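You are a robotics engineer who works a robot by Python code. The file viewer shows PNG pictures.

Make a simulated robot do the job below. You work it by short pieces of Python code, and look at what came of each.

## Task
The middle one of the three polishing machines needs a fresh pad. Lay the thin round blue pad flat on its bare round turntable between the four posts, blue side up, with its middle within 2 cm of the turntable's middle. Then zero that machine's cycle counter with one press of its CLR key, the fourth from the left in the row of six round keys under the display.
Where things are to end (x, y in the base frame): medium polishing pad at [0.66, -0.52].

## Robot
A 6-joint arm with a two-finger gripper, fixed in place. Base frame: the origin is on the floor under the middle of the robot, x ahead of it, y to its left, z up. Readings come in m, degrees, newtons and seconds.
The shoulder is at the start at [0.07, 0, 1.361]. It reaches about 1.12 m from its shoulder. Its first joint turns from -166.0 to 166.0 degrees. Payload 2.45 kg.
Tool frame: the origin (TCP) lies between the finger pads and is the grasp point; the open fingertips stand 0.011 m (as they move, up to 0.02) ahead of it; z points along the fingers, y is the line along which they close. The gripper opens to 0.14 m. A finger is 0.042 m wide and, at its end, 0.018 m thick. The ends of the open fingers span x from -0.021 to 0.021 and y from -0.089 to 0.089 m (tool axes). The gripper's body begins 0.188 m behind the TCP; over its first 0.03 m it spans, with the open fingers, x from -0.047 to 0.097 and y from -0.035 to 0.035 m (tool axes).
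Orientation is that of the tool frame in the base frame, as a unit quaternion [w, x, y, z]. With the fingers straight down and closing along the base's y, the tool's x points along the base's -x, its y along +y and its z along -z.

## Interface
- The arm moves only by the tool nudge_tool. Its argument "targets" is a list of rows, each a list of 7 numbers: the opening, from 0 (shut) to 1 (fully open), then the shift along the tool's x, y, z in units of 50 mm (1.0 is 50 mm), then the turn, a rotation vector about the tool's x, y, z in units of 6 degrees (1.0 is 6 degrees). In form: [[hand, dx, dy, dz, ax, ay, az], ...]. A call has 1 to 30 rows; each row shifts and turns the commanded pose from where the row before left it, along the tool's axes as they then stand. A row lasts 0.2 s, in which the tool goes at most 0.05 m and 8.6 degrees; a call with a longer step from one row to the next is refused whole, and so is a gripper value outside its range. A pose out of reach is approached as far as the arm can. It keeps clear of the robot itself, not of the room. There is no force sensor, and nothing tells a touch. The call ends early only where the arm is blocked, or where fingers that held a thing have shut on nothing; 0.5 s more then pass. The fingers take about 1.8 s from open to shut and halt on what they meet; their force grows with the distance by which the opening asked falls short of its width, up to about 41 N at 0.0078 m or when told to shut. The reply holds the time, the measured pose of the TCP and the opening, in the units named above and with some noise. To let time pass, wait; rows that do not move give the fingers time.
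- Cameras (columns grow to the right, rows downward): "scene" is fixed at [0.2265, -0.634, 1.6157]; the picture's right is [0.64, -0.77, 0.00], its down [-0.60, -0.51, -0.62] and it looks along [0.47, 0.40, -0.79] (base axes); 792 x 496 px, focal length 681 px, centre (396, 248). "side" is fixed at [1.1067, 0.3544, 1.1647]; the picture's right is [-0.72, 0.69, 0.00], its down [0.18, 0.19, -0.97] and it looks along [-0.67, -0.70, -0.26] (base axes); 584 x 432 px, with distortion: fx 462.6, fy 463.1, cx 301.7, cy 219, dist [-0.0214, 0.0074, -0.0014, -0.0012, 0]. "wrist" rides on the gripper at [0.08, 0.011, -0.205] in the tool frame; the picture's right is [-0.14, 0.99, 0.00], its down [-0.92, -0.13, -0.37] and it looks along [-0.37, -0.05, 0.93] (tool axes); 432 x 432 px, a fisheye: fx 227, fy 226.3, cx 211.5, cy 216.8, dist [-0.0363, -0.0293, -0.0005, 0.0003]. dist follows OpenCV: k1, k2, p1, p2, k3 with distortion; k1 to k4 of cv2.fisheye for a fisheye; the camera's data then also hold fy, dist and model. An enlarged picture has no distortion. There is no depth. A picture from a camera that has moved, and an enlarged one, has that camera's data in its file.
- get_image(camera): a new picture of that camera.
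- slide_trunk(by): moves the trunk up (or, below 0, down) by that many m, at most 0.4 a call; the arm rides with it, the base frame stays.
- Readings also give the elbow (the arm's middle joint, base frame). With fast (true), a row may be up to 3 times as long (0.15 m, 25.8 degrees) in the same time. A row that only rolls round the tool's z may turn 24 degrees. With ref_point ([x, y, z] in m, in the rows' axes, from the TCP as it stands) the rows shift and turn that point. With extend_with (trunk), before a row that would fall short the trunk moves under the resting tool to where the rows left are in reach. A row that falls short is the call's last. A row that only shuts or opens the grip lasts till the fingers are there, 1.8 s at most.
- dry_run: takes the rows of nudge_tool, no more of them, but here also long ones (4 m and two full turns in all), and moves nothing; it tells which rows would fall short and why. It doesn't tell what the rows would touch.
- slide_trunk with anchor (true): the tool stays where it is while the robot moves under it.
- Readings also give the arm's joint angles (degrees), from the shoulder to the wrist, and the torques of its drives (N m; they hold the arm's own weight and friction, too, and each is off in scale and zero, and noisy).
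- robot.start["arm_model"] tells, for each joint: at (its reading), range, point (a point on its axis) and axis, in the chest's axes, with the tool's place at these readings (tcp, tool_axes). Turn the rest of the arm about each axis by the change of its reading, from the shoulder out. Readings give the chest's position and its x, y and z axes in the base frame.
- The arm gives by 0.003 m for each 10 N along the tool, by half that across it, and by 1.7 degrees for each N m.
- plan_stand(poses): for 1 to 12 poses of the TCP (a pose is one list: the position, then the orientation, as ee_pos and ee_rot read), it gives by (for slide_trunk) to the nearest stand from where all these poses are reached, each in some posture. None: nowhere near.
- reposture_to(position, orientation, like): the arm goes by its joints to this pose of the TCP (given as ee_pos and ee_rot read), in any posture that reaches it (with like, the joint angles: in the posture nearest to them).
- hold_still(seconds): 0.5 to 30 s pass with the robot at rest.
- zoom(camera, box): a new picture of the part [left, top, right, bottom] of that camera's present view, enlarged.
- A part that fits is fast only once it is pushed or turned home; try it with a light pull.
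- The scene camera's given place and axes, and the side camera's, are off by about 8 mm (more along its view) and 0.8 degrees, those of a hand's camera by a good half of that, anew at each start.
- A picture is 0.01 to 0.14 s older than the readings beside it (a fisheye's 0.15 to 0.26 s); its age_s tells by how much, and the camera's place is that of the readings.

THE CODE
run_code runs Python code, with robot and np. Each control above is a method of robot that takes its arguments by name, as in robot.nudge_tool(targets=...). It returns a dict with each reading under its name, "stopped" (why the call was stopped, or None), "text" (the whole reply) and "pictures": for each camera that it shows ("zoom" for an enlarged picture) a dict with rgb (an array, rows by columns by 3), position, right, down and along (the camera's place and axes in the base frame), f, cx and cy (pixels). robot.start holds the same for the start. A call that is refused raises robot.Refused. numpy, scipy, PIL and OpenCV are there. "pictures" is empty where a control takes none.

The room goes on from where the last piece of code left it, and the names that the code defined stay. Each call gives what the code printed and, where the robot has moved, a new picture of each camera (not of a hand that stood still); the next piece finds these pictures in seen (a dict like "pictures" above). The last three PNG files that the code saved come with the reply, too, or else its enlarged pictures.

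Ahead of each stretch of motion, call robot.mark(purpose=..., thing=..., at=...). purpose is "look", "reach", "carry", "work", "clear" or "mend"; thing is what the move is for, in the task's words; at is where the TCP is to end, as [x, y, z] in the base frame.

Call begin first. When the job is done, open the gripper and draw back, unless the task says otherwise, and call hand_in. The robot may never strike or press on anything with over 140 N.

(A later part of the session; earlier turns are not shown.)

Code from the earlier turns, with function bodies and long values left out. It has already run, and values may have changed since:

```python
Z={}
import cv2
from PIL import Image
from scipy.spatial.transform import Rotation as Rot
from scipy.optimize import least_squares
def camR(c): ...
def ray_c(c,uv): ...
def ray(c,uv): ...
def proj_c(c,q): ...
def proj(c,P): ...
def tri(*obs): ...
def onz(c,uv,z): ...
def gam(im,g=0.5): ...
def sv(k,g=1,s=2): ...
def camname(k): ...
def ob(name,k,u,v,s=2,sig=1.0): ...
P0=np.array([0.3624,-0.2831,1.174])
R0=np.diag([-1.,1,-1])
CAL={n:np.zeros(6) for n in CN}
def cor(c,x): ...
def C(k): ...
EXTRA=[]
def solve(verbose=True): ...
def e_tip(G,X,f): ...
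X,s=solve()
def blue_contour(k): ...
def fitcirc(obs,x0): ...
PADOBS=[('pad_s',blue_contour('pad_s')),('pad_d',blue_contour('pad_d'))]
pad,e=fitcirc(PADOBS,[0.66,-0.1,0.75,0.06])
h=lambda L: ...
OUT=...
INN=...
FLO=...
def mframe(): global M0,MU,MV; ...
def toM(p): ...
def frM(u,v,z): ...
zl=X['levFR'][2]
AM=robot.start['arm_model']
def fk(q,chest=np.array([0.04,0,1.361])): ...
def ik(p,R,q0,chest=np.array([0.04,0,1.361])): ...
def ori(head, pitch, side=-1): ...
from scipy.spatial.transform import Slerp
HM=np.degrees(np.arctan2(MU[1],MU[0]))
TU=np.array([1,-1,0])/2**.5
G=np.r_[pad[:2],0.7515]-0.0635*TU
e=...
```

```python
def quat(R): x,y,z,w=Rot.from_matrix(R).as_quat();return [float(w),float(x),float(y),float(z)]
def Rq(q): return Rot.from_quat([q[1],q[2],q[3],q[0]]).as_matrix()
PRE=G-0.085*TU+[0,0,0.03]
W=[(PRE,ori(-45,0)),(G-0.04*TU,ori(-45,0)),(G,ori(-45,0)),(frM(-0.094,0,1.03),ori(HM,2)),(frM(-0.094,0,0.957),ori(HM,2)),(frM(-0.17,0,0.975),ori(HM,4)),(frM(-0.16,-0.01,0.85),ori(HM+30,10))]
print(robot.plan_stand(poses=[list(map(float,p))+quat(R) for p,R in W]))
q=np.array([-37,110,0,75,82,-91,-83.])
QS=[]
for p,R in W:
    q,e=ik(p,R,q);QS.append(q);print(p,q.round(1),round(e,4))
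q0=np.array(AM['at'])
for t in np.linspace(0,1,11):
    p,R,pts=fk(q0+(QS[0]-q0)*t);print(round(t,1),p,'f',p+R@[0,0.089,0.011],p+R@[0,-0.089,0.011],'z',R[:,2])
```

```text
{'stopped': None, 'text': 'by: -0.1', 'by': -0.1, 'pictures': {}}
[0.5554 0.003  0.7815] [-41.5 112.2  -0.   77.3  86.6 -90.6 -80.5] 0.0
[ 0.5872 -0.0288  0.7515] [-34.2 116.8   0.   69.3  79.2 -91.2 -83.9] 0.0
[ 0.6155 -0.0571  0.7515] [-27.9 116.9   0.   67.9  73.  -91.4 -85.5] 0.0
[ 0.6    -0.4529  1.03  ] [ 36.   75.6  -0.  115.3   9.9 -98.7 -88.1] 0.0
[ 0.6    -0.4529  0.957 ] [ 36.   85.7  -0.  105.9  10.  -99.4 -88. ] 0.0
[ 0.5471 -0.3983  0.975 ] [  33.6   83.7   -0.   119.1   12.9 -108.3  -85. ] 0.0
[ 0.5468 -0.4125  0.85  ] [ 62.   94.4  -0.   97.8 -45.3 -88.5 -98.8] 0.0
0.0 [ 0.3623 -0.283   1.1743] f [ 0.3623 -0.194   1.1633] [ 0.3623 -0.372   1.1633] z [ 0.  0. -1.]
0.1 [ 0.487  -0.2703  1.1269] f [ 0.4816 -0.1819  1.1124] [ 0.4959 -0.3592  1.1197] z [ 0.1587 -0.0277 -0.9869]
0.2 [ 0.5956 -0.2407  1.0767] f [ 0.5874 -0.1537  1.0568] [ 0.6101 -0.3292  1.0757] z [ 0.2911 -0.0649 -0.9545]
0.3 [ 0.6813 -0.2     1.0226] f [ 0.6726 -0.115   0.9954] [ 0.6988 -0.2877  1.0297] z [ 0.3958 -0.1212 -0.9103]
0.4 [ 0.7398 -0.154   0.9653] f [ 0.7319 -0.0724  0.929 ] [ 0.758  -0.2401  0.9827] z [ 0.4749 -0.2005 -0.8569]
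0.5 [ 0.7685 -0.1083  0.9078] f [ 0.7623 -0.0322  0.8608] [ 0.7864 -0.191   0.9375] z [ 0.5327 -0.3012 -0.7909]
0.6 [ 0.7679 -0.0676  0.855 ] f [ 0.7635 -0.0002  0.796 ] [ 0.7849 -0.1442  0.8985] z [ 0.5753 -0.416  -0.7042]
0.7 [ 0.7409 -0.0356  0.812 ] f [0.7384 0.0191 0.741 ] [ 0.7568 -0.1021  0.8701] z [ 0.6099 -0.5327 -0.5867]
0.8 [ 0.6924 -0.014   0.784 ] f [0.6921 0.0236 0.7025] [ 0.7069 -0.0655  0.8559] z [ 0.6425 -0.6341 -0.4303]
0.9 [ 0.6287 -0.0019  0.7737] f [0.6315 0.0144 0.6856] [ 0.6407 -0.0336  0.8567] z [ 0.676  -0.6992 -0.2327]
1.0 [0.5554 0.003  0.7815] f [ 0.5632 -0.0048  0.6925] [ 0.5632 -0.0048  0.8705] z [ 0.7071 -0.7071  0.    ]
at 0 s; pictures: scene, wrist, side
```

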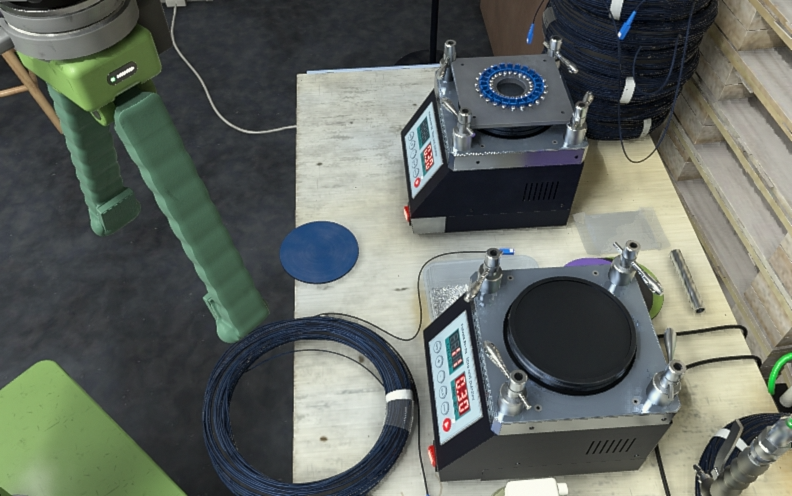

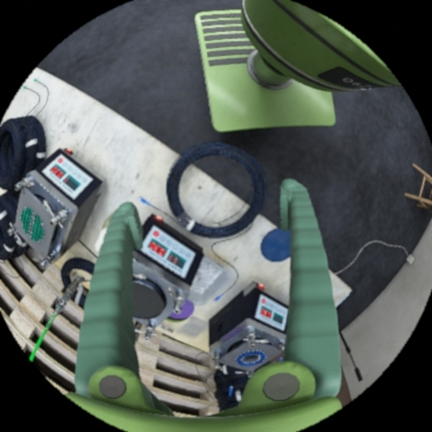

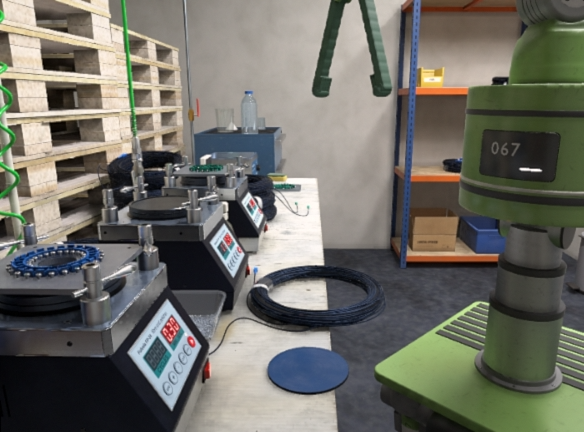

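```python
CH=np.array([0.04,0,1.261])
PRE=G-0.06*TU
qe,e=ik(PRE,ori(-45,0),QS[1],CH);print(qe,e)
for p,R in W[2:]:
    q,e=ik(p,R,QS[3],CH);print(p,q.round(1),round(e,4))
def sm(t): t=np.clip(t,0,1);return t*t*(3-2*t)
Pa=fk(q0,CH)[0]
def bez(P,t):
    P=[np.array(p,float) for p in P]
    while len(P)>1: P=[a+(b-a)*t for a,b in zip(P,P[1:])]
    return P[0]
N=24;path=[];q=q0.copy()
for i in range(N+1):
    t=i/N;t=0.6*t+0.4*sm(t)
    p=bez([Pa,Pa+[0.11,0.08,-0.08],PRE-0.04*TU+[0,0,0.10],PRE],t)
    w=np.array([qe[4]*sm((t-0.33)/0.67),q0[5]+(qe[5]-q0[5])*(1-(1-t)**1.35),q0[6]+(qe[6]-q0[6])*sm((t-0.2)/0.8)])
    s_=least_squares(lambda a:fk(np.r_[a[0],a[1],0,a[2],w],CH)[0]-p,q[[0,1,3]])
    q=np.r_[s_.x[:2],0,s_.x[2],w];p,R,pts=fk(q,CH)
    d=(np.linalg.norm(p-path[-1][0]),np.degrees(Rot.from_matrix(R@path[-1][1].T).magnitude())) if path else (0,0)
    path.append((p,R));print(i,p.round(3),q.round(0),np.round(d,3),'wrist',pts[5].round(2))
```

```text
[-37.3954 102.1601  -0.      91.2093  82.6029 -91.7516 -76.7361] 2.7729784892403163e-07
[ 0.6155 -0.0571  0.7515] [-27.9 102.    0.   89.6  73.2 -93.4 -79. ] 0.0
[ 0.6    -0.4529  1.03  ] [ 36.   61.1   0.  125.4   9.8 -94.4 -88.9] 0.0
[ 0.6    -0.4529  0.957 ] [ 36.   71.8  -0.  118.3   9.9 -97.9 -88.3] 0.0
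[ 0.5471 -0.3983  0.975 ] [  33.6   69.3    0.   131.3   12.7 -106.1  -85.6] 0.0
[ 0.5468 -0.4125  0.85  ] [ 62.   80.7   0.  112.3 -45.2 -89.1 -99.3] 0.0
0 [ 0.362 -0.283  1.074] [ 44.  12.   0. 127.   0.  41. -44.] [0 0] wrist [ 0.36 -0.28  1.39]
1 [ 0.371 -0.276  1.068] [ 43.  11.   0. 130.   0.  36. -44.] [0.013 3.339] wrist [ 0.36 -0.26  1.39]
2 [ 0.381 -0.268  1.06 ] [ 41.  11.   0. 133.   0.  30. -44.] [0.015 3.625] wrist [ 0.36 -0.25  1.38]
3 [ 0.392 -0.258  1.051] [ 39.  10.   0. 136.   0.  24. -44.] [0.017 3.816] wrist [ 0.35 -0.23  1.37]
4 [ 0.403 -0.246  1.04 ] [ 36.  10.   0. 139.   0.  18. -44.] [0.019 3.923] wrist [ 0.35 -0.2   1.35]
5 [ 0.415 -0.232  1.029] [ 34.  11.   0. 142.   0.  11. -44.] [0.021 3.962] wrist [ 0.34 -0.18  1.34]
6 [ 0.427 -0.217  1.016] [ 31.  13.   0. 145.   0.   4. -44.] [0.023 3.968] wrist [ 0.34 -0.16  1.32]
7 [ 0.44  -0.201  1.002] [ 28.  15.   0. 147.   0.  -3. -45.] [0.025 4.229] wrist [ 0.34 -0.15  1.3 ]
8 [ 0.452 -0.183  0.987] [ 26.  18.   0. 149.   0. -11. -46.] [0.026 4.622] wrist [ 0.34 -0.13  1.28]
9 [ 0.464 -0.165  0.971] [ 23.  22.   0. 150.   0. -18. -47.] [0.027 4.836] wrist [ 0.33 -0.11  1.26]
10 [ 0.476 -0.146  0.955] [ 19.  26.   0. 151.   3. -25. -49.] [0.028 4.004] wrist [ 0.33 -0.09  1.24]
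11 [ 0.487 -0.127  0.938] [ 14.  31.   0. 151.   7. -33. -52.] [0.028 3.706] wrist [ 0.34 -0.07  1.21]
12 [ 0.498 -0.108  0.92 ] [  8.  36.   0. 151.  13. -40. -54.] [0.028 4.315] wrist [ 0.34 -0.04  1.19]
13 [ 0.509 -0.091  0.903] [  1.  42.   0. 150.  21. -47. -57.] [0.027 5.503] wrist [ 0.34 -0.    1.16]
14 [ 0.518 -0.074  0.885] [ -7.  48.   0. 148.  29. -53. -60.] [0.026 6.784] wrist [0.34 0.03 1.13]
15 [ 0.527 -0.059  0.868] [-14.  55.   0. 144.  38. -59. -63.] [0.024 7.784] wrist [0.34 0.07 1.09]
16 [ 0.535 -0.046  0.851] [-21.  62.   0. 140.  47. -65. -66.] [0.023 8.266] wrist [0.33 0.1  1.05]
17 [ 0.543 -0.035  0.835] [-27.  69.   0. 134.  55. -71. -69.] [0.021 8.152] wrist [0.33 0.13 1.  ]
18 [ 0.549 -0.026  0.82 ] [-32.  77.   0. 127.  63. -75. -71.] [0.019 7.559] wrist [0.32 0.16 0.95]
19 [ 0.555 -0.02   0.806] [-35.  83.   0. 120.  69. -80. -73.] [0.017 6.738] wrist [0.32 0.18 0.9 ]
20 [ 0.56  -0.015  0.792] [-37.  89.   0. 112.  75. -83. -74.] [0.015 5.886] wrist [0.32 0.19 0.86]
21 [ 0.564 -0.013  0.78 ] [-38.  93.   0. 105.  78. -86. -76.] [0.013 5.009] wrist [0.33 0.2  0.82]
22 [ 0.568 -0.012  0.769] [-38.  97.   0.  99.  81. -89. -76.] [0.011 4.029] wrist [0.34 0.21 0.79]
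23 [ 0.571 -0.013  0.76 ] [-38. 100.   0.  94.  82. -91. -77.] [0.01 2.93] wrist [0.34 0.21 0.77]
24 [ 0.573 -0.015  0.752] [-37. 102.   0.  91.  83. -92. -77.] [0.009 1.706] wrist [0.35 0.21 0.75]
at 0 s; pictures: none, as the robot has not moved
```

```python
def mkpath(Pa,N=24):
    path=[];q=q0.copy()
    for i in range(N+1):
        t=i/N;t=0.6*t+0.4*sm(t)
        p=bez([Pa,Pa+[0.19,0.0,-0.07],PRE-0.03*TU+[0,0,0.11],PRE],t)
        w=np.array([qe[4]*sm((t-0.30)/0.70),q0[5]+(qe[5]-q0[5])*(1-(1-t)**1.4),q0[6]+(qe[6]-q0[6])*sm((t-0.25)/0.75)])
        s_=least_squares(lambda a:fk(np.r_[a[0],a[1],0,a[2],w],CH)[0]-p,q[[0,1,3]])
        q=np.r_[s_.x[:2],0,s_.x[2],w];p,R,pts=fk(q,CH)
        d=(np.linalg.norm(p-path[-1][0]),np.degrees(Rot.from_matrix(R@path[-1][1].T).magnitude())) if path else (0,0)
        path.append((p,Rot.from_matrix(R).as_matrix()));print(i,p.round(3),q.round(0),np.round(d,3),'wrist',pts[5].round(2),'M',toM(p+R@[0,-0.089,0.011]).round(2),'low',(p+R@[0,0.05,0.02]).round(3))
    path[-1]=(PRE,ori(-45,0))
    return path
path=mkpath(Pa)
def rows_of(poses,start):
    p,R=start;rows=[]
    for pn,Rn,hnd in poses:
        rows.append([float(hnd)]+list(map(float,R.T@(pn-p)/0.05))+list(map(float,np.degrees(Rot.from_matrix(R.T@Rn).as_rotvec())/6)))
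        p,R=pn,Rn
    return rows
```

```text
0 [ 0.362 -0.283  1.074] [ 44.  12.   0. 127.   0.  41. -44.] [0 0] wrist [ 0.36 -0.28  1.39] M [-0.32 -0.11  1.06] low [ 0.362 -0.233  1.054]
1 [ 0.377 -0.282  1.068] [ 43.  12.   0. 129.   0.  36. -44.] [0.016 3.814] wrist [ 0.36 -0.27  1.39] M [-0.31 -0.1   1.06] low [ 0.377 -0.233  1.046]
2 [ 0.393 -0.28   1.061] [ 41.  12.   0. 131.   0.  30. -44.] [0.018 4.044] wrist [ 0.36 -0.25  1.38] M [-0.29 -0.09  1.06] low [ 0.393 -0.232  1.037]
3 [ 0.41  -0.276  1.053] [ 39.  12.   0. 133.   0.  24. -44.] [0.019 4.16 ] wrist [ 0.36 -0.24  1.37] M [-0.28 -0.07  1.05] low [ 0.409 -0.229  1.027]
4 [ 0.427 -0.27   1.044] [ 37.  13.   0. 135.   0.  17. -44.] [0.02  4.186] wrist [ 0.36 -0.22  1.35] M [-0.27 -0.05  1.05] low [ 0.426 -0.224  1.016]
5 [ 0.444 -0.261  1.033] [ 35.  14.   0. 138.   0.  10. -44.] [0.022 4.144] wrist [ 0.36 -0.2   1.34] M [-0.27 -0.03  1.04] low [ 0.442 -0.216  1.003]
6 [ 0.46  -0.25   1.021] [ 33.  15.   0. 140.   0.   3. -44.] [0.023 4.059] wrist [ 0.36 -0.19  1.32] M [-0.26 -0.01  1.03] low [ 0.458 -0.206  0.989]
7 [ 0.475 -0.236  1.008] [ 30.  18.   0. 142.   0.  -4. -44.] [0.024 3.954] wrist [ 0.36 -0.17  1.3 ] M [-0.26  0.02  1.02] low [ 0.473 -0.193  0.975]
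8 [ 0.489 -0.22   0.993] [ 28.  21.   0. 144.   0. -12. -45.] [0.026 4.122] wrist [ 0.36 -0.15  1.28] M [-0.26  0.04  1.01] low [ 0.486 -0.178  0.959]
9 [ 0.501 -0.202  0.978] [ 25.  24.   0. 145.   1. -20. -46.] [0.027 3.762] wrist [ 0.36 -0.13  1.25] M [-0.26  0.07  1.  ] low [ 0.498 -0.161  0.943]
10 [ 0.513 -0.182  0.962] [ 21.  28.   0. 147.   5. -27. -47.] [0.028 3.207] wrist [ 0.36 -0.11  1.23] M [-0.27  0.09  0.99] low [ 0.509 -0.143  0.926]
11 [ 0.522 -0.162  0.945] [ 16.  32.   0. 147.  10. -34. -50.] [0.028 3.33 ] wrist [ 0.36 -0.08  1.21] M [-0.28  0.11  0.97] low [ 0.519 -0.124  0.907]
12 [ 0.531 -0.141  0.928] [ 10.  37.   0. 147.  16. -42. -53.] [0.028 4.226] wrist [ 0.36 -0.05  1.18] M [-0.29  0.14  0.96] low [ 0.527 -0.106  0.887]
13 [ 0.538 -0.12   0.91 ] [  3.  43.   0. 146.  24. -48. -56.] [0.028 5.552] wrist [ 0.36 -0.01  1.15] M [-0.3   0.16  0.95] low [ 0.533 -0.089  0.867]
14 [ 0.544 -0.1    0.893] [ -5.  49.   0. 144.  32. -55. -59.] [0.027 6.869] wrist [0.36 0.03 1.12] M [-0.31  0.19  0.94] low [ 0.538 -0.074  0.846]
15 [ 0.55  -0.081  0.875] [-13.  56.   0. 141.  41. -61. -62.] [0.026 7.837] wrist [0.36 0.06 1.08] M [-0.33  0.21  0.93] low [ 0.543 -0.062  0.825]
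16 [ 0.554 -0.065  0.858] [-20.  63.   0. 137.  49. -67. -65.] [0.025 8.238] wrist [0.35 0.1  1.04] M [-0.34  0.23  0.92] low [ 0.548 -0.052  0.806]
17 [ 0.557 -0.05   0.841] [-26.  70.   0. 131.  57. -72. -68.] [0.023 8.009] wrist [0.34 0.13 0.99] M [-0.36  0.25  0.91] low [ 0.554 -0.045  0.788]
18 [ 0.56  -0.038  0.825] [-30.  77.   0. 125.  64. -77. -70.] [0.02  7.277] wrist [0.33 0.16 0.94] M [-0.38  0.27  0.9 ] low [ 0.559 -0.039  0.771]
19 [ 0.563 -0.028  0.81 ] [-34.  83.   0. 118.  70. -81. -72.] [0.018 6.308] wrist [0.33 0.17 0.9 ] M [-0.39  0.28  0.89] low [ 0.565 -0.034  0.756]
20 [ 0.565 -0.021  0.796] [-36.  89.   0. 111.  75. -84. -74.] [0.016 5.332] wrist [0.33 0.19 0.85] M [-0.4   0.28  0.88] low [ 0.571 -0.03   0.743]
21 [ 0.568 -0.016  0.783] [-37.  94.   0. 104.  79. -87. -75.] [0.014 4.406] wrist [0.33 0.2  0.82] M [-0.41  0.29  0.87] low [ 0.576 -0.028  0.731]
22 [ 0.57  -0.014  0.771] [-38.  97.   0.  99.  81. -89. -76.] [0.012 3.473] wrist [0.34 0.21 0.79] M [-0.41  0.29  0.86] low [ 0.581 -0.027  0.72 ]
23 [ 0.571 -0.014  0.76 ] [-38. 100.   0.  94.  82. -91. -77.] [0.011 2.495] wrist [0.34 0.21 0.77] M [-0.42  0.29  0.85] low [ 0.584 -0.028  0.71 ]
24 [ 0.573 -0.015  0.752] [-37. 102.   0.  91.  83. -92. -77.] [0.009 1.437] wrist [0.35 0.21 0.75] M [-0.42  0.29  0.84] low [ 0.587 -0.029  0.702]
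at 0 s; pictures: none, as the robot has not moved
```

```python
def mkpath(Pa,N=24):
    path=[];q=q0.copy();QQ=[]
    for i in range(N+1):
        t=i/N;t=0.6*t+0.4*sm(t)
        p=bez([Pa,Pa+[0.225,0.0,-0.07],PRE+[0.01,0.02,0.115],PRE],t)
        w=np.array([qe[4]*sm((t-0.30)/0.70),q0[5]+(qe[5]-q0[5])*(1-(1-t)**1.4),q0[6]+(qe[6]-q0[6])*sm((t-0.25)/0.75)])
        s_=least_squares(lambda a:fk(np.r_[a[0],a[1],0,a[2],w],CH)[0]-p,q[[0,1,3]])
        q=np.r_[s_.x[:2],0,s_.x[2],w];p,R,pts=fk(q,CH)
        d=(np.linalg.norm(p-path[-1][0]),np.degrees(Rot.from_matrix(R@path[-1][1].T).magnitude())) if path else (0,0)
        path.append((p,Rot.from_matrix(R).as_matrix()));QQ.append(np.r_[p,q,d,(0.708-p[0]+p[1])/2**.5])
    path[-1]=(PRE,ori(-45,0))
    return path,np.array(QQ)
robot.mark(purpose='reach',thing='thin round blue pad',at=list(map(float,G)))
r=robot.slide_trunk(by=-0.1);print(r['text'])
CH=np.array([0.04,0,r['chest position'][2]]);Pa=fk(q0,CH)[0]
path,QQ=mkpath(Pa);print(QQ.round(3))
poses=[(p,R,1-0.75*sm(i/16)) for i,(p,R) in enumerate(path)][1:]
ext=[(G,ori(-45,0),0.25),(G+[0,0,0.15],ori(-45,0),0.25),(frM(-0.094,0,1.03),ori(HM,2),0.25),(frM(-0.094,0,0.957),ori(HM,2),0.25),(frM(-0.2,0,0.975),ori(HM,4),0.25),(frM(-0.16,-0.01,0.85),ori(HM+30,10),0.25)]
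print(robot.dry_run(targets=rows_of(poses+ext,(Pa,R0)))['text'])
```

```text
time: 1.8
ee_pos: [0.3618, -0.2833, 1.0751]
ee_rot: [0.0, 0.0, 1.0, 0.0]
width: 0.1399
joint angles: [44.1, 12.0, 0.0, 127.2, 0.0, 40.8, -44.1]
joint torques: [-0.02, -15.71, -0.01, -7.45, -0.05, -0.03, -0.08]
elbow: [0.1605, -0.0901, 1.6588]
trunk travel left (down, up): [-0.071, 0.159]
chest position: [0.0405, -0.0015, 1.2605]
chest axes: [[1.0, 0.0, -0.0001], [0.0, 1.0, 0.0002], [0.0001, -0.0002, 1.0]]
[[  0.362  -0.283   1.074  44.07   12.07    0.    127.25    0.     40.68  -44.07    0.      0.      0.044]
 [  0.38   -0.282   1.068  42.323  11.93    0.    128.785   0.     35.697 -44.07    0.019   3.99    0.032]
 [  0.399  -0.28    1.061  40.41   12.056   0.    130.513   0.     30.076 -44.07    0.02    4.225   0.02 ]
 [  0.419  -0.276   1.053  38.358  12.525   0.    132.384   0.     23.909 -44.07    0.022   4.342   0.009]
 [  0.439  -0.27    1.043  36.186  13.403   0.    134.341   0.     17.286 -44.07    0.023   4.367  -0.   ]
 [  0.458  -0.261   1.033  33.908  14.741   0.    136.317   0.     10.298 -44.07    0.024   4.322  -0.008]
 [  0.477  -0.25    1.021  31.534  16.577   0.    138.244   0.      3.034 -44.07    0.025   4.23   -0.013]
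 [  0.494  -0.236   1.008  29.076  18.932   0.    140.049   0.     -4.417 -44.079   0.026   4.112  -0.016]
 [  0.51   -0.22    0.994  26.548  21.804   0.    141.668   0.007 -11.97  -44.548   0.027   4.25   -0.016]
 [  0.524  -0.202   0.979  23.695  25.172   0.    143.039   1.279 -19.54  -45.705   0.027   3.859  -0.013]
 [  0.537  -0.183   0.963  20.028  29.003   0.    144.084   4.616 -27.047 -47.487   0.028   3.261  -0.008]
 [  0.547  -0.162   0.947  15.282  33.279   0.    144.674   9.76  -34.415 -49.803   0.028   3.282  -0.001]
 [  0.556  -0.141   0.93    9.423  38.025   0.    144.632  16.376 -41.569 -52.539   0.028   4.045   0.008]
 [  0.563  -0.121   0.912   2.652  43.315   0.    143.763  24.073 -48.444 -55.565   0.028   5.263   0.017]
 [  0.568  -0.101   0.895  -4.633  49.217   0.    141.883  32.431 -54.974 -58.742   0.027   6.512   0.028]
 [  0.572  -0.082   0.877 -11.929  55.726   0.    138.858  41.025 -61.104 -61.932   0.026   7.46    0.038]
 [  0.574  -0.065   0.86  -18.72   62.696   0.    134.637  49.448 -66.781 -65.005   0.024   7.891   0.049]
 [  0.576  -0.05    0.843 -24.584  69.823   0.    129.295  57.337 -71.961 -67.844   0.022   7.734   0.058]
 [  0.577  -0.038   0.827 -29.263  76.723   0.    123.062  64.388 -76.606 -70.355   0.02    7.086   0.066]
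 [  0.577  -0.028   0.812 -32.7    83.051   0.    116.328  70.373 -80.683 -72.469   0.018   6.17    0.073]
 [  0.576  -0.021   0.797 -35.01   88.592   0.    109.59   75.154 -84.17  -74.146   0.016   5.185   0.078]
 [  0.576  -0.017   0.784 -36.41   93.265   0.    103.351  78.682 -87.047 -75.377   0.014   4.205   0.082]
 [  0.575  -0.014   0.772 -37.14   97.075   0.     98.038  81.003 -89.3   -76.183   0.012   3.211   0.084]
 [  0.574  -0.014   0.761 -37.413 100.039   0.     93.946  82.243 -90.907 -76.612   0.011   2.19    0.085]
 [  0.573  -0.015   0.752 -37.395 102.089   0.     91.304  82.603 -91.752 -76.736   0.009   1.096   0.085]]
every row is in reach
at 2 s; pictures: scene, wrist, side
```

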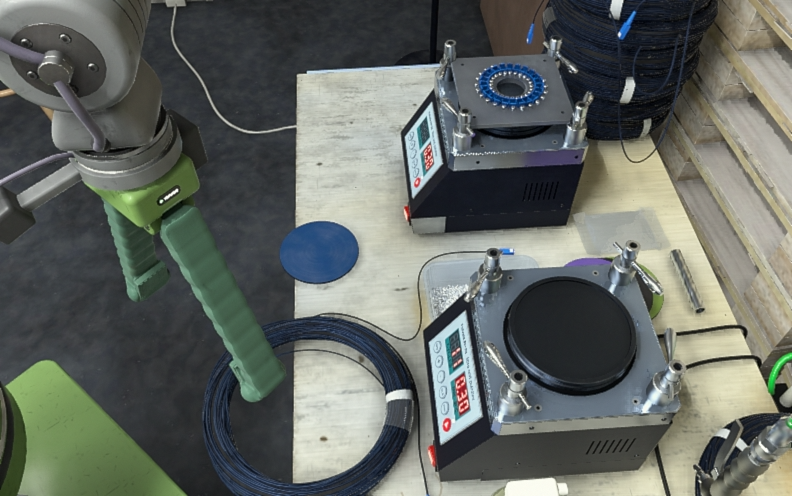

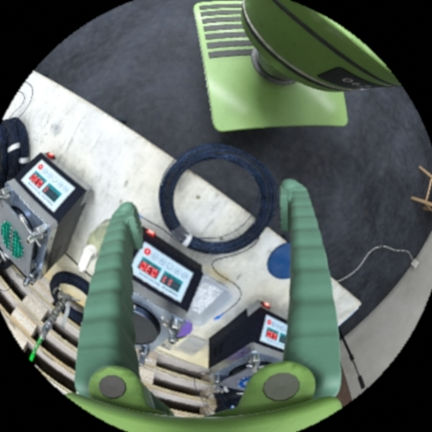

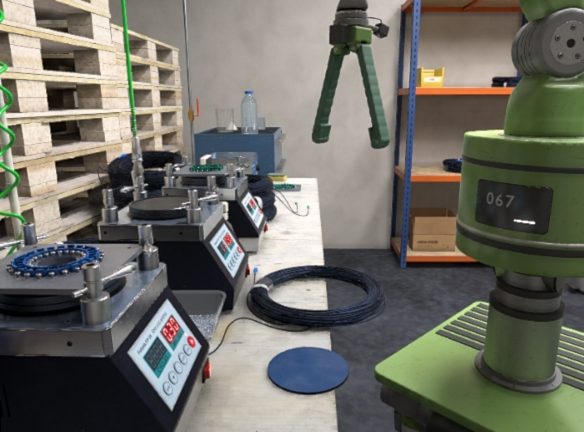

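```python
Z['w1_w']=seen['wrist']
def zoom_at(name,cam,P,half):
    base=cor(robot.get_image(camera=cam)['pictures'][cam],CAL[cam])
    u,v=proj(base,P)[0];H,Wd=base['rgb'].shape[:2];hx=half;hy=half*H/Wd
    u=np.clip(u,hx,Wd-hx);v=np.clip(v,hy,H-hy)
    Z[name]=robot.zoom(camera=cam,box=[float(u-hx),float(v-hy),float(u+hx),float(v+hy)])['pictures']['zoom']
zoom_at('m1_w','wrist',X['mMIN']+[0.02,-0.02,0.03],42)
zoom_at('l1_w','wrist',X['lMIN']+[0.02,-0.02,0.03],36)
zoom_at('g1_d','side',Pa+[0,0,0.11],115)
for k in ['m1_w','l1_w','g1_d']: sv(k);print(Z[k]['position'],Z[k]['along'])
print(robot.get_image(camera='wrist').keys())
```

```text
[ 0.2839 -0.2722  1.2783] [ 0.3664 -0.0499 -0.9291]
[ 0.2839 -0.2722  1.2783] [ 0.3664 -0.0499 -0.9291]
[1.1067 0.3544 1.1647] [-0.669  -0.6961 -0.2606]
dict_keys(['stopped', 'text', 'taken', 'pictures'])
at 2 s; pictures: m1_w.png, l1_w.png, g1_d.png
```

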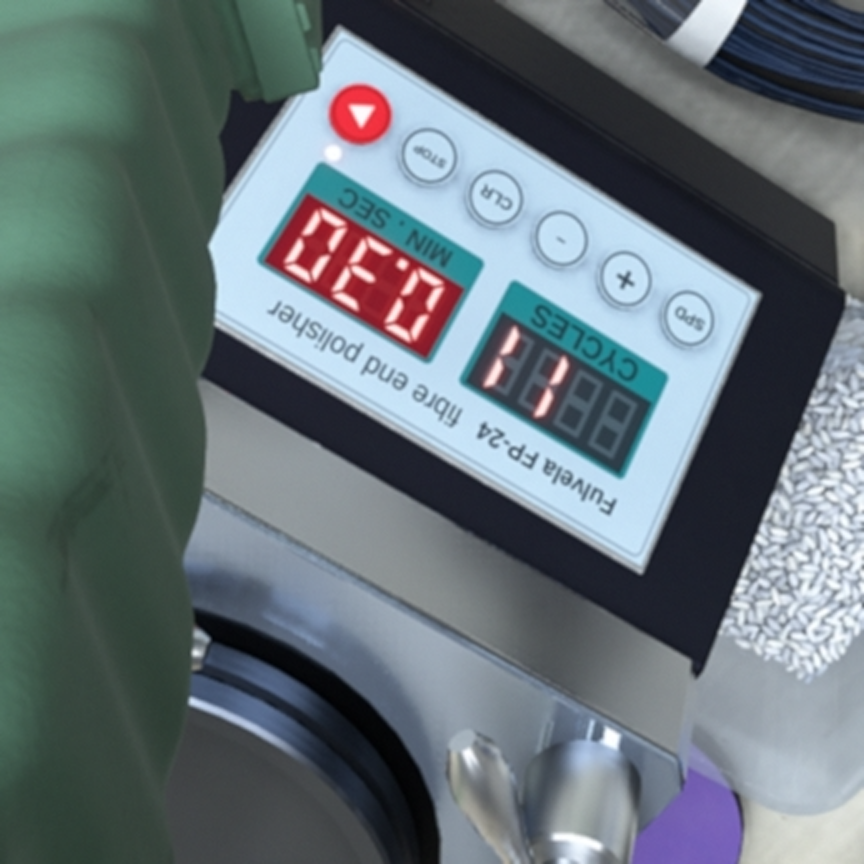

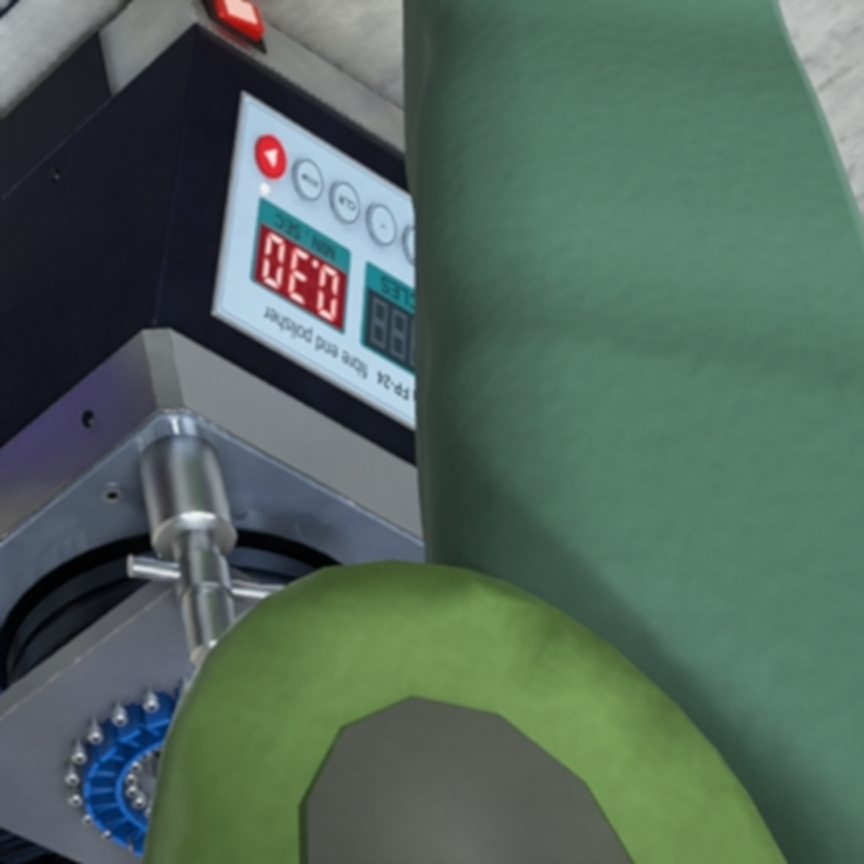

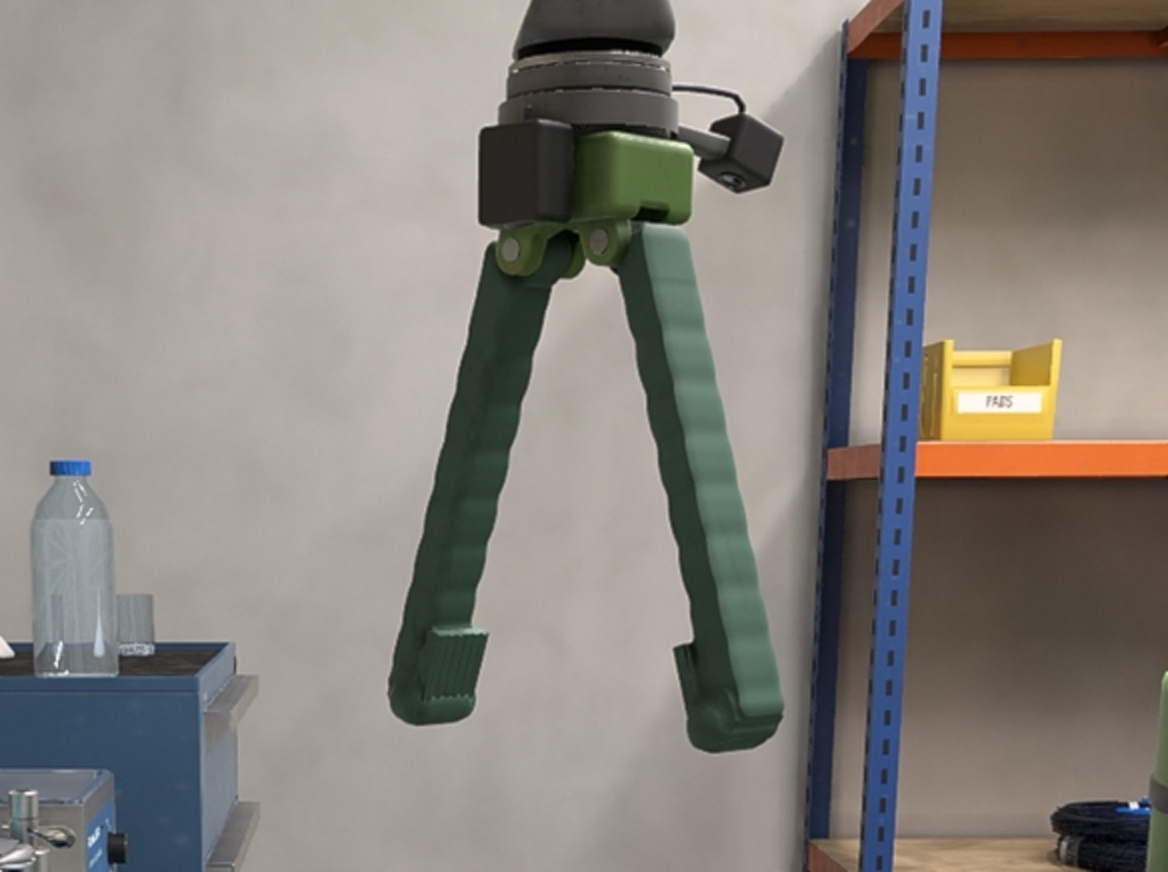

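```python
CUR=[Pa.copy(),R0.copy(),1.0]
LOG=[]
def run(poses,dry=True):
    rows=rows_of(poses,(CUR[0],CUR[1]))
    if dry:
        t=robot.dry_run(targets=rows)['text']
        if 'every row is in reach' not in t: print('DRY',t);return None
    r=robot.nudge_tool(targets=rows)
    CUR[:]=[poses[-1][0].copy(),poses[-1][1].copy(),poses[-1][2]];LOG.append(r)
    print(r['text']);print('stopped',r['stopped'],'err',np.array(r['ee_pos'])-CUR[0],np.degrees(Rot.from_matrix(CUR[1].T@Rq(r['ee_rot'])).as_rotvec()))
    return r
robot.mark(purpose='reach',thing='thin round blue pad',at=list(map(float,G)))
r=run(poses)
```

```text
time: 7.0
ee_pos: [0.5716, -0.0157, 0.753]
ee_rot: [-0.269, 0.271, -0.653, 0.654]
width: 0.036
joint angles: [-37.5, 102.1, 0.0, 91.3, 82.7, -91.8, -76.9]
joint torques: [0.15, -24.69, 0.13, 1.03, 0.16, -1.39, -0.06]
elbow: [0.3881, 0.2423, 1.1322]
joints allow a turn about the tool's z of: [240.0, -90.0]
trunk travel left (down, up): [-0.071, 0.159]
chest position: [0.0403, -0.0014, 1.2604]
chest axes: [[1.0, 0.0, 0.0001], [0.0, 1.0, 0.0001], [-0.0001, -0.0001, 1.0]]
stopped None err [-0.0015 -0.001   0.0015] [ 0.0128  0.1031 -0.1807]
at 7 s; pictures: scene, wrist, side
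```

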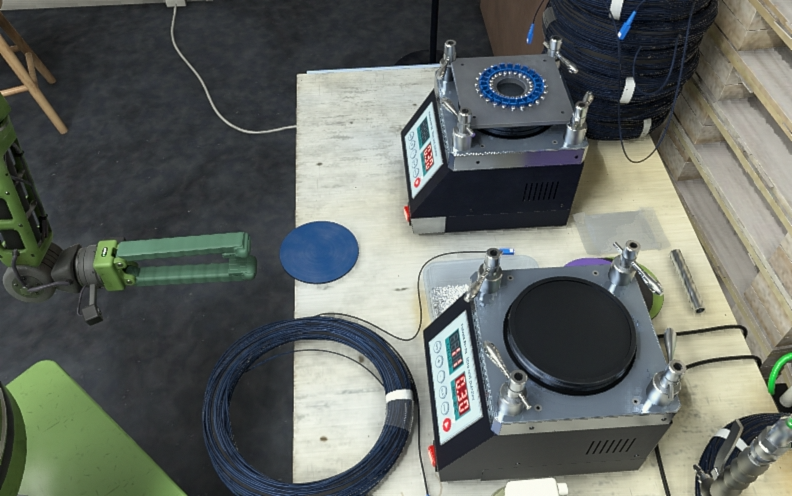

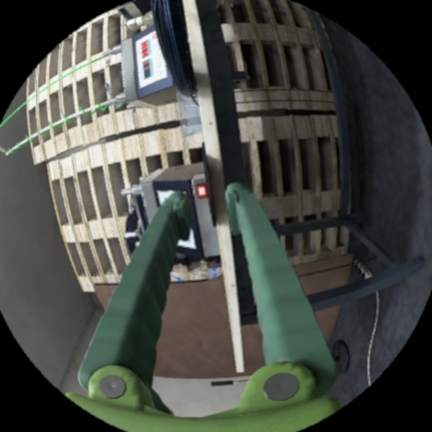

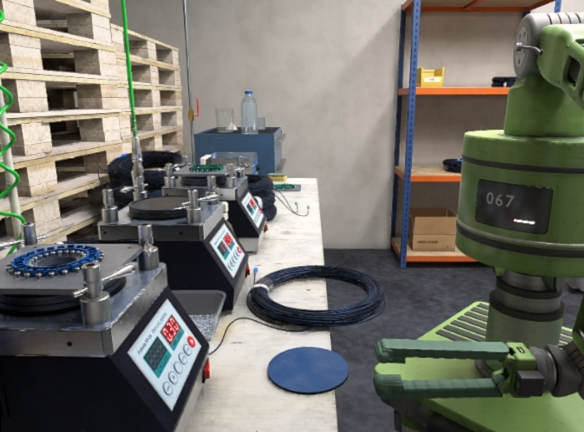

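```python
zoom_at('p2_w','wrist',PRE+0.03*TU,40)
zoom_at('p2_d','side',PRE+0.01*TU,50)
zoom_at('p2_s','scene',PRE+0.02*TU,66)
for k in ['p2_w','p2_d','p2_s']: sv(k,0.65)
def wpose(n=12):
    L=[robot.get_image(camera='wrist')['pictures']['wrist'] for i in range(n)]
    P=np.array([c['position'] for c in L]);R=Rot.from_matrix([camR(c) for c in L]).mean().as_matrix()
    return P.mean(0),R,P.std(0)
print(wpose(5),Z['p2_w']['position'])
```

```text
(array([0.3713, 0.0738, 0.74  ]), array([[ 0.0969,  0.3917,  0.915 ],
       [ 0.094 ,  0.9116, -0.4002],
       [-0.9908,  0.1248,  0.0515]]), array([0., 0., 0.])) [0.3713 0.0738 0.74  ]
at 7 s; pictures: p2_w.png, p2_d.png, p2_s.png
```

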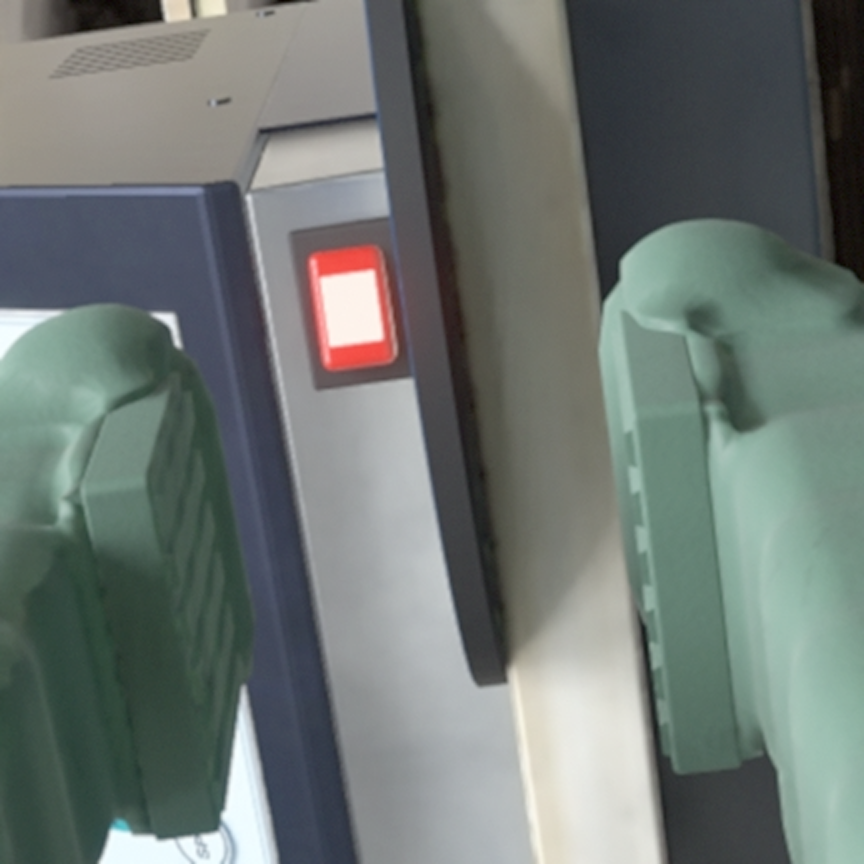

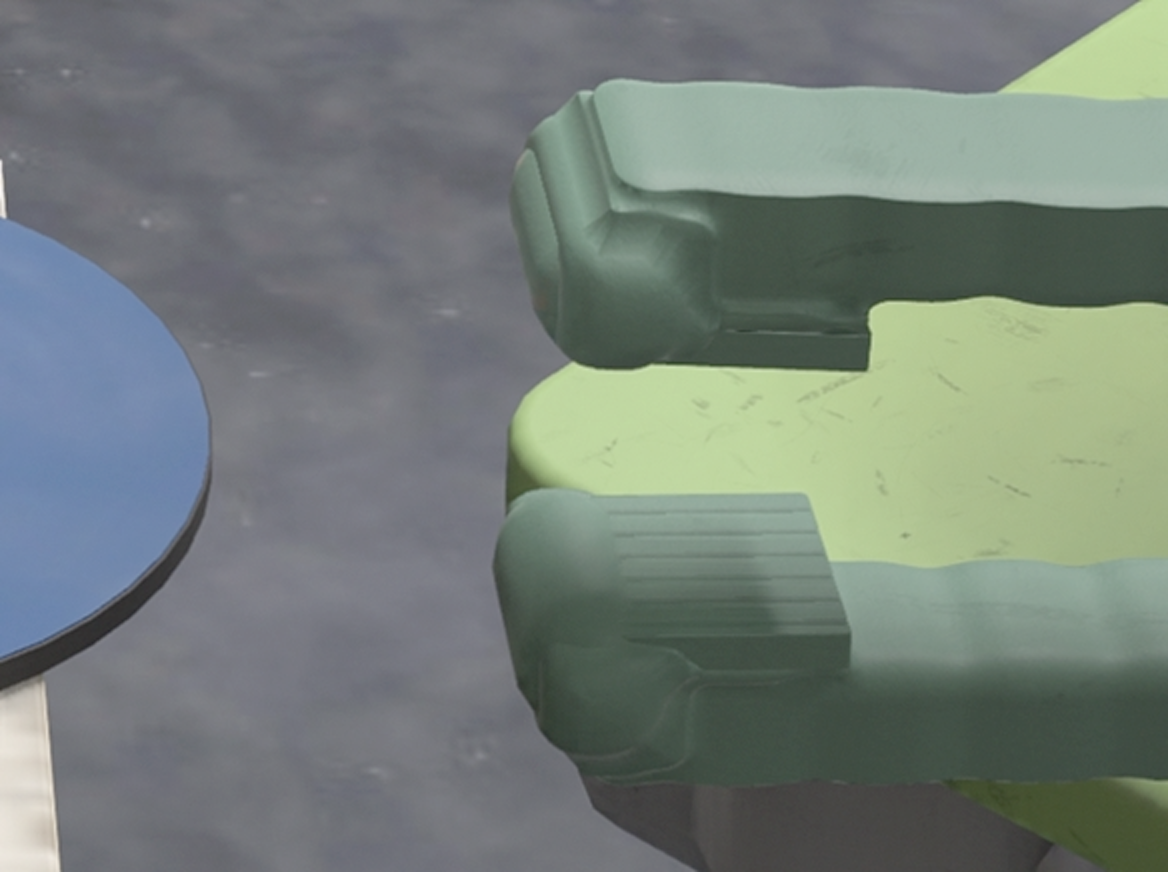

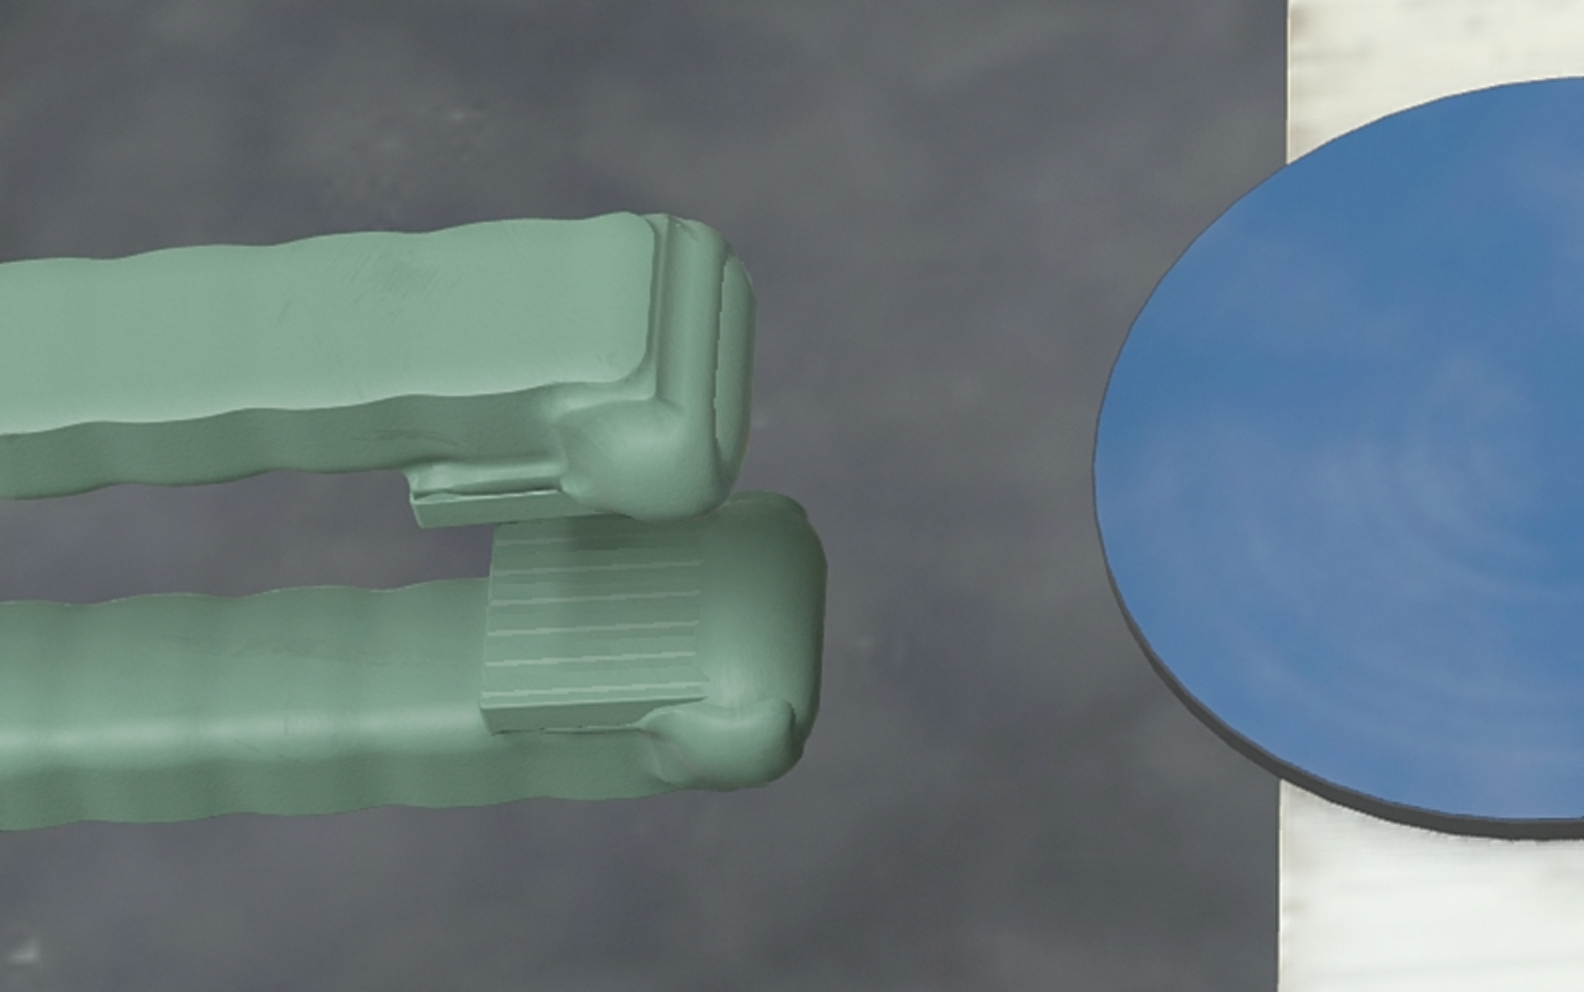

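```python
# wrist camera in the tool frame
c0=Z['p2_w'];Re=Rq(r['ee_rot']);print('cam in tool',Re.T@(c0['position']-np.array(r['ee_pos'])))
cS=robot.start['pictures']['wrist'];WR=R0.T@camR(cS);WT=R0.T@(cS['position']-P0);print(WT)
def wcam(k,p,R):
    d=dict(Z[k]);d['position']=p+R@WT;d['right'],d['down'],d['along']=(R@WR).T;return cor(d,CAL['wrist'])
F2=[((1,1),'p2_s',(482,707)),((1,-1),'p2_s',(421,527)),((-1,1),'p2_d',(850,633)),((1,1),'p2_d',(806,493)),((-1,-1),'p2_d',(867,371)),
    ((1,-1),'p2_w',(148,485)),((-1,-1),'p2_w',(213,836)),((1,1),'p2_w',(634,412)),((-1,1),'p2_w',(676,773))]
def fittool(F,p0,R):
    def res(x):
        return np.concatenate([proj(wcam(k,x[:3],R) if k[-1]=='w' else C(k),x[:3]+R@(x[3:]*[sg[0],sg[1],1]))[0]-np.array(uv)/2 for sg,k,uv in F])
    s=least_squares(res,np.r_[p0,0.0158,0.016,-0.025],x_scale=0.01);print('tool',s.x[:3],'minus cmd',s.x[:3]-p0,'corner',s.x[3:],'res',s.fun.round(1));return s.x
x=fittool(F2,CUR[0],CUR[1]);pt=x[:3];Rt=CUR[1]
def onplane(c,uv,p,n):
    d=ray(c,uv);t=((p-c['position'])@n)/(d@n);return c['position']+d*t[:,None]
tl=lambda P:(P-pt)@Rt
print('tip (x=+.012)',tl(onplane(C('p2_d'),h([(494,565),(511,200)]),pt+Rt[:,0]*0.012,Rt[:,0])))
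print('near side x=-.014',tl(onplane(C('p2_d'),h([(650,190),(760,195),(1100,208),(700,784),(1100,778),(610,210),(585,778)]),pt-Rt[:,0]*0.014,Rt[:,0])))
print('bulge',tl(onplane(C('p2_d'),h([(615,368),(660,364)]),pt-Rt[:,0]*0.016,Rt[:,0])))
print('outer face',tl(onplane(C('p2_s'),h([(620,212),(600,382),(650,290),(0,262),(0,434)]),pt-Rt[:,1]*0.039,Rt[:,1])))
print('outer face',tl(onplane(C('p2_d'),h([(620,79),(650,190),(1100,98),(1100,208)]),pt-Rt[:,1]*0.039,Rt[:,1])))
wc=wcam('p2_w',pt,Rt)
a=np.linspace(0,2*np.pi,360);im=cv2.resize(gam(Z['p2_w']['rgb'],.65),None,fx=2,fy=2)
for zz in (pad[2],pad[2]-0.0045):
    for u,v in proj(wc,np.c_[pad[0]+0.0635*np.cos(a),pad[1]+0.0635*np.sin(a),a*0+zz])*2: cv2.circle(im,(int(u),int(v)),1,(255,255,0),-1)
Image.fromarray(im).save('ov.png')
```

```text
cam in tool [ 0.0787  0.0132 -0.2048]
[ 0.0796  0.0117 -0.2039]
tool [ 0.5723 -0.015   0.7514] minus cmd [-0.0008 -0.0003 -0.0001] corner [ 0.0159  0.0195 -0.0236] res [-1.5 -0.5  0.   0.3 -0.1 -0.1 -0.4  0.8 -0.9 -0.3 -0.7 -1.7  2.1 -1.1  0.7  1.7  1.3  1.1]
tip (x=+.012) [[ 0.012   0.0284  0.0195]
 [ 0.012  -0.0278  0.0192]]
near side x=-.014 [[-0.014  -0.0445  0.0052]
 [-0.014  -0.0439 -0.009 ]
 [-0.014  -0.0424 -0.0531]
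 [-0.014   0.0441 -0.0052]
 [-0.014   0.0426 -0.0585]
 [-0.014  -0.0416  0.0103]
 [-0.014   0.0434  0.0102]]
bulge [[-0.016  -0.0197  0.009 ]
 [-0.016  -0.0204  0.0032]]
outer face [[-0.0192 -0.039   0.0035]
 [ 0.0093 -0.039   0.0026]
 [-0.0055 -0.039   0.0081]
 [-0.0173 -0.039  -0.0765]
 [ 0.0116 -0.039  -0.0735]]
outer face [[ 0.0247 -0.039   0.003 ]
 [-0.0045 -0.039   0.0035]
 [ 0.0204 -0.039  -0.0615]
 [-0.0083 -0.039  -0.0547]]
at 7 s; pictures: ov.png
```

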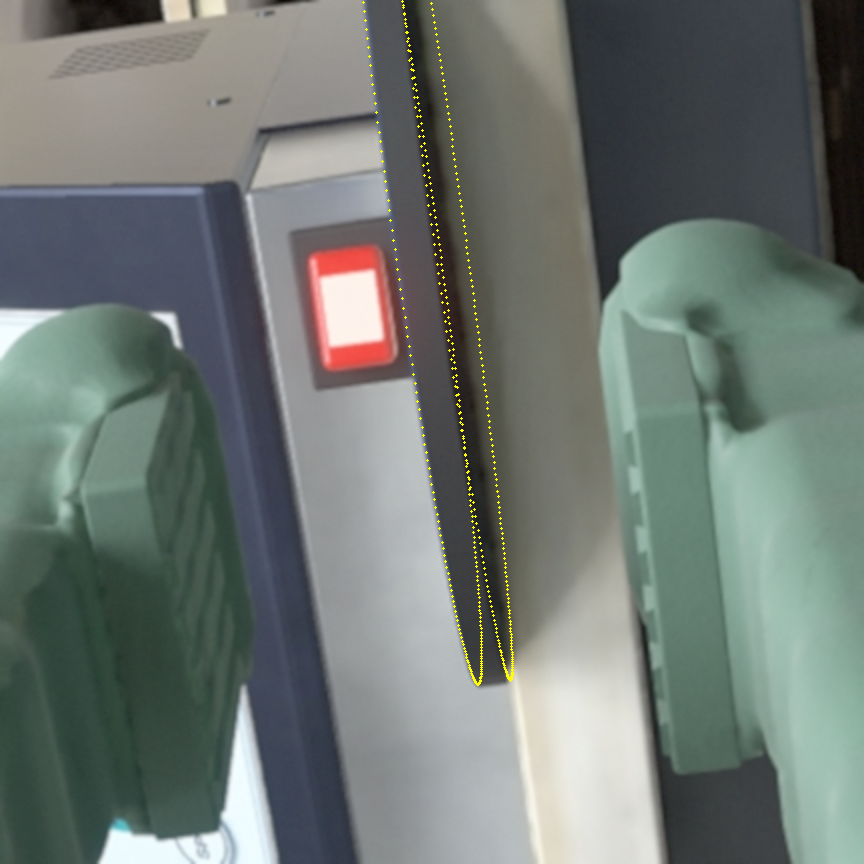

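```python
OFF=pt-CUR[0]
G=np.r_[pad[:2],pad[2]-0.0021]-(0.0635-0.0015)*TU
def seg(p1,R1,n,h1=None,start=None,ease=True):
    p0,Ra,h0=start if start is not None else CUR
    sl=Slerp([0,1],Rot.from_matrix([Ra,R1]));h1=h0 if h1 is None else h1
    return [(p0+(p1-p0)*t,sl(t).as_matrix(),h1) for t in [float(sm(i/n)) if ease else i/n for i in range(1,n+1)]]
robot.mark(purpose='reach',thing='thin round blue pad',at=list(map(float,G)))
ps=seg(G-OFF,ori(-45,0),7,0.16)
ps+=[ps[-1],(ps[-1][0],ps[-1][1],0.0)]
r=run(ps)
zoom_at('p3_w','wrist',G+0.03*TU,45)
zoom_at('p3_d','side',G+0.04*TU,65)
zoom_at('p3_s','scene',G+0.04*TU,70)
for k in ['p3_w','p3_d','p3_s']: sv(k,0.65)
```

```text
time: 9.7
ee_pos: [0.6165, -0.0572, 0.7532]
ee_rot: [-0.269, 0.271, -0.653, 0.654]
width: 0.0052
joint angles: [-27.8, 101.9, 0.0, 89.4, 73.2, -93.4, -79.4]
joint torques: [-0.38, -23.94, 0.01, 0.01, -0.01, -0.87, -0.03]
elbow: [0.4232, 0.1834, 1.1352]
joints allow a turn about the tool's z of: [250.0, -90.0]
trunk travel left (down, up): [-0.071, 0.159]
chest position: [0.0403, -0.0013, 1.2604]
chest axes: [[1.0, 0.0, 0.0001], [0.0, 1.0, 0.0], [-0.0001, 0.0, 1.0]]
stopped None err [-0.0009  0.0006  0.0015] [ 0.0128  0.1031 -0.1807]
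at 10 s; pictures: scene, wrist, side, p3_w.png, p3_d.png, p3_s.png
```

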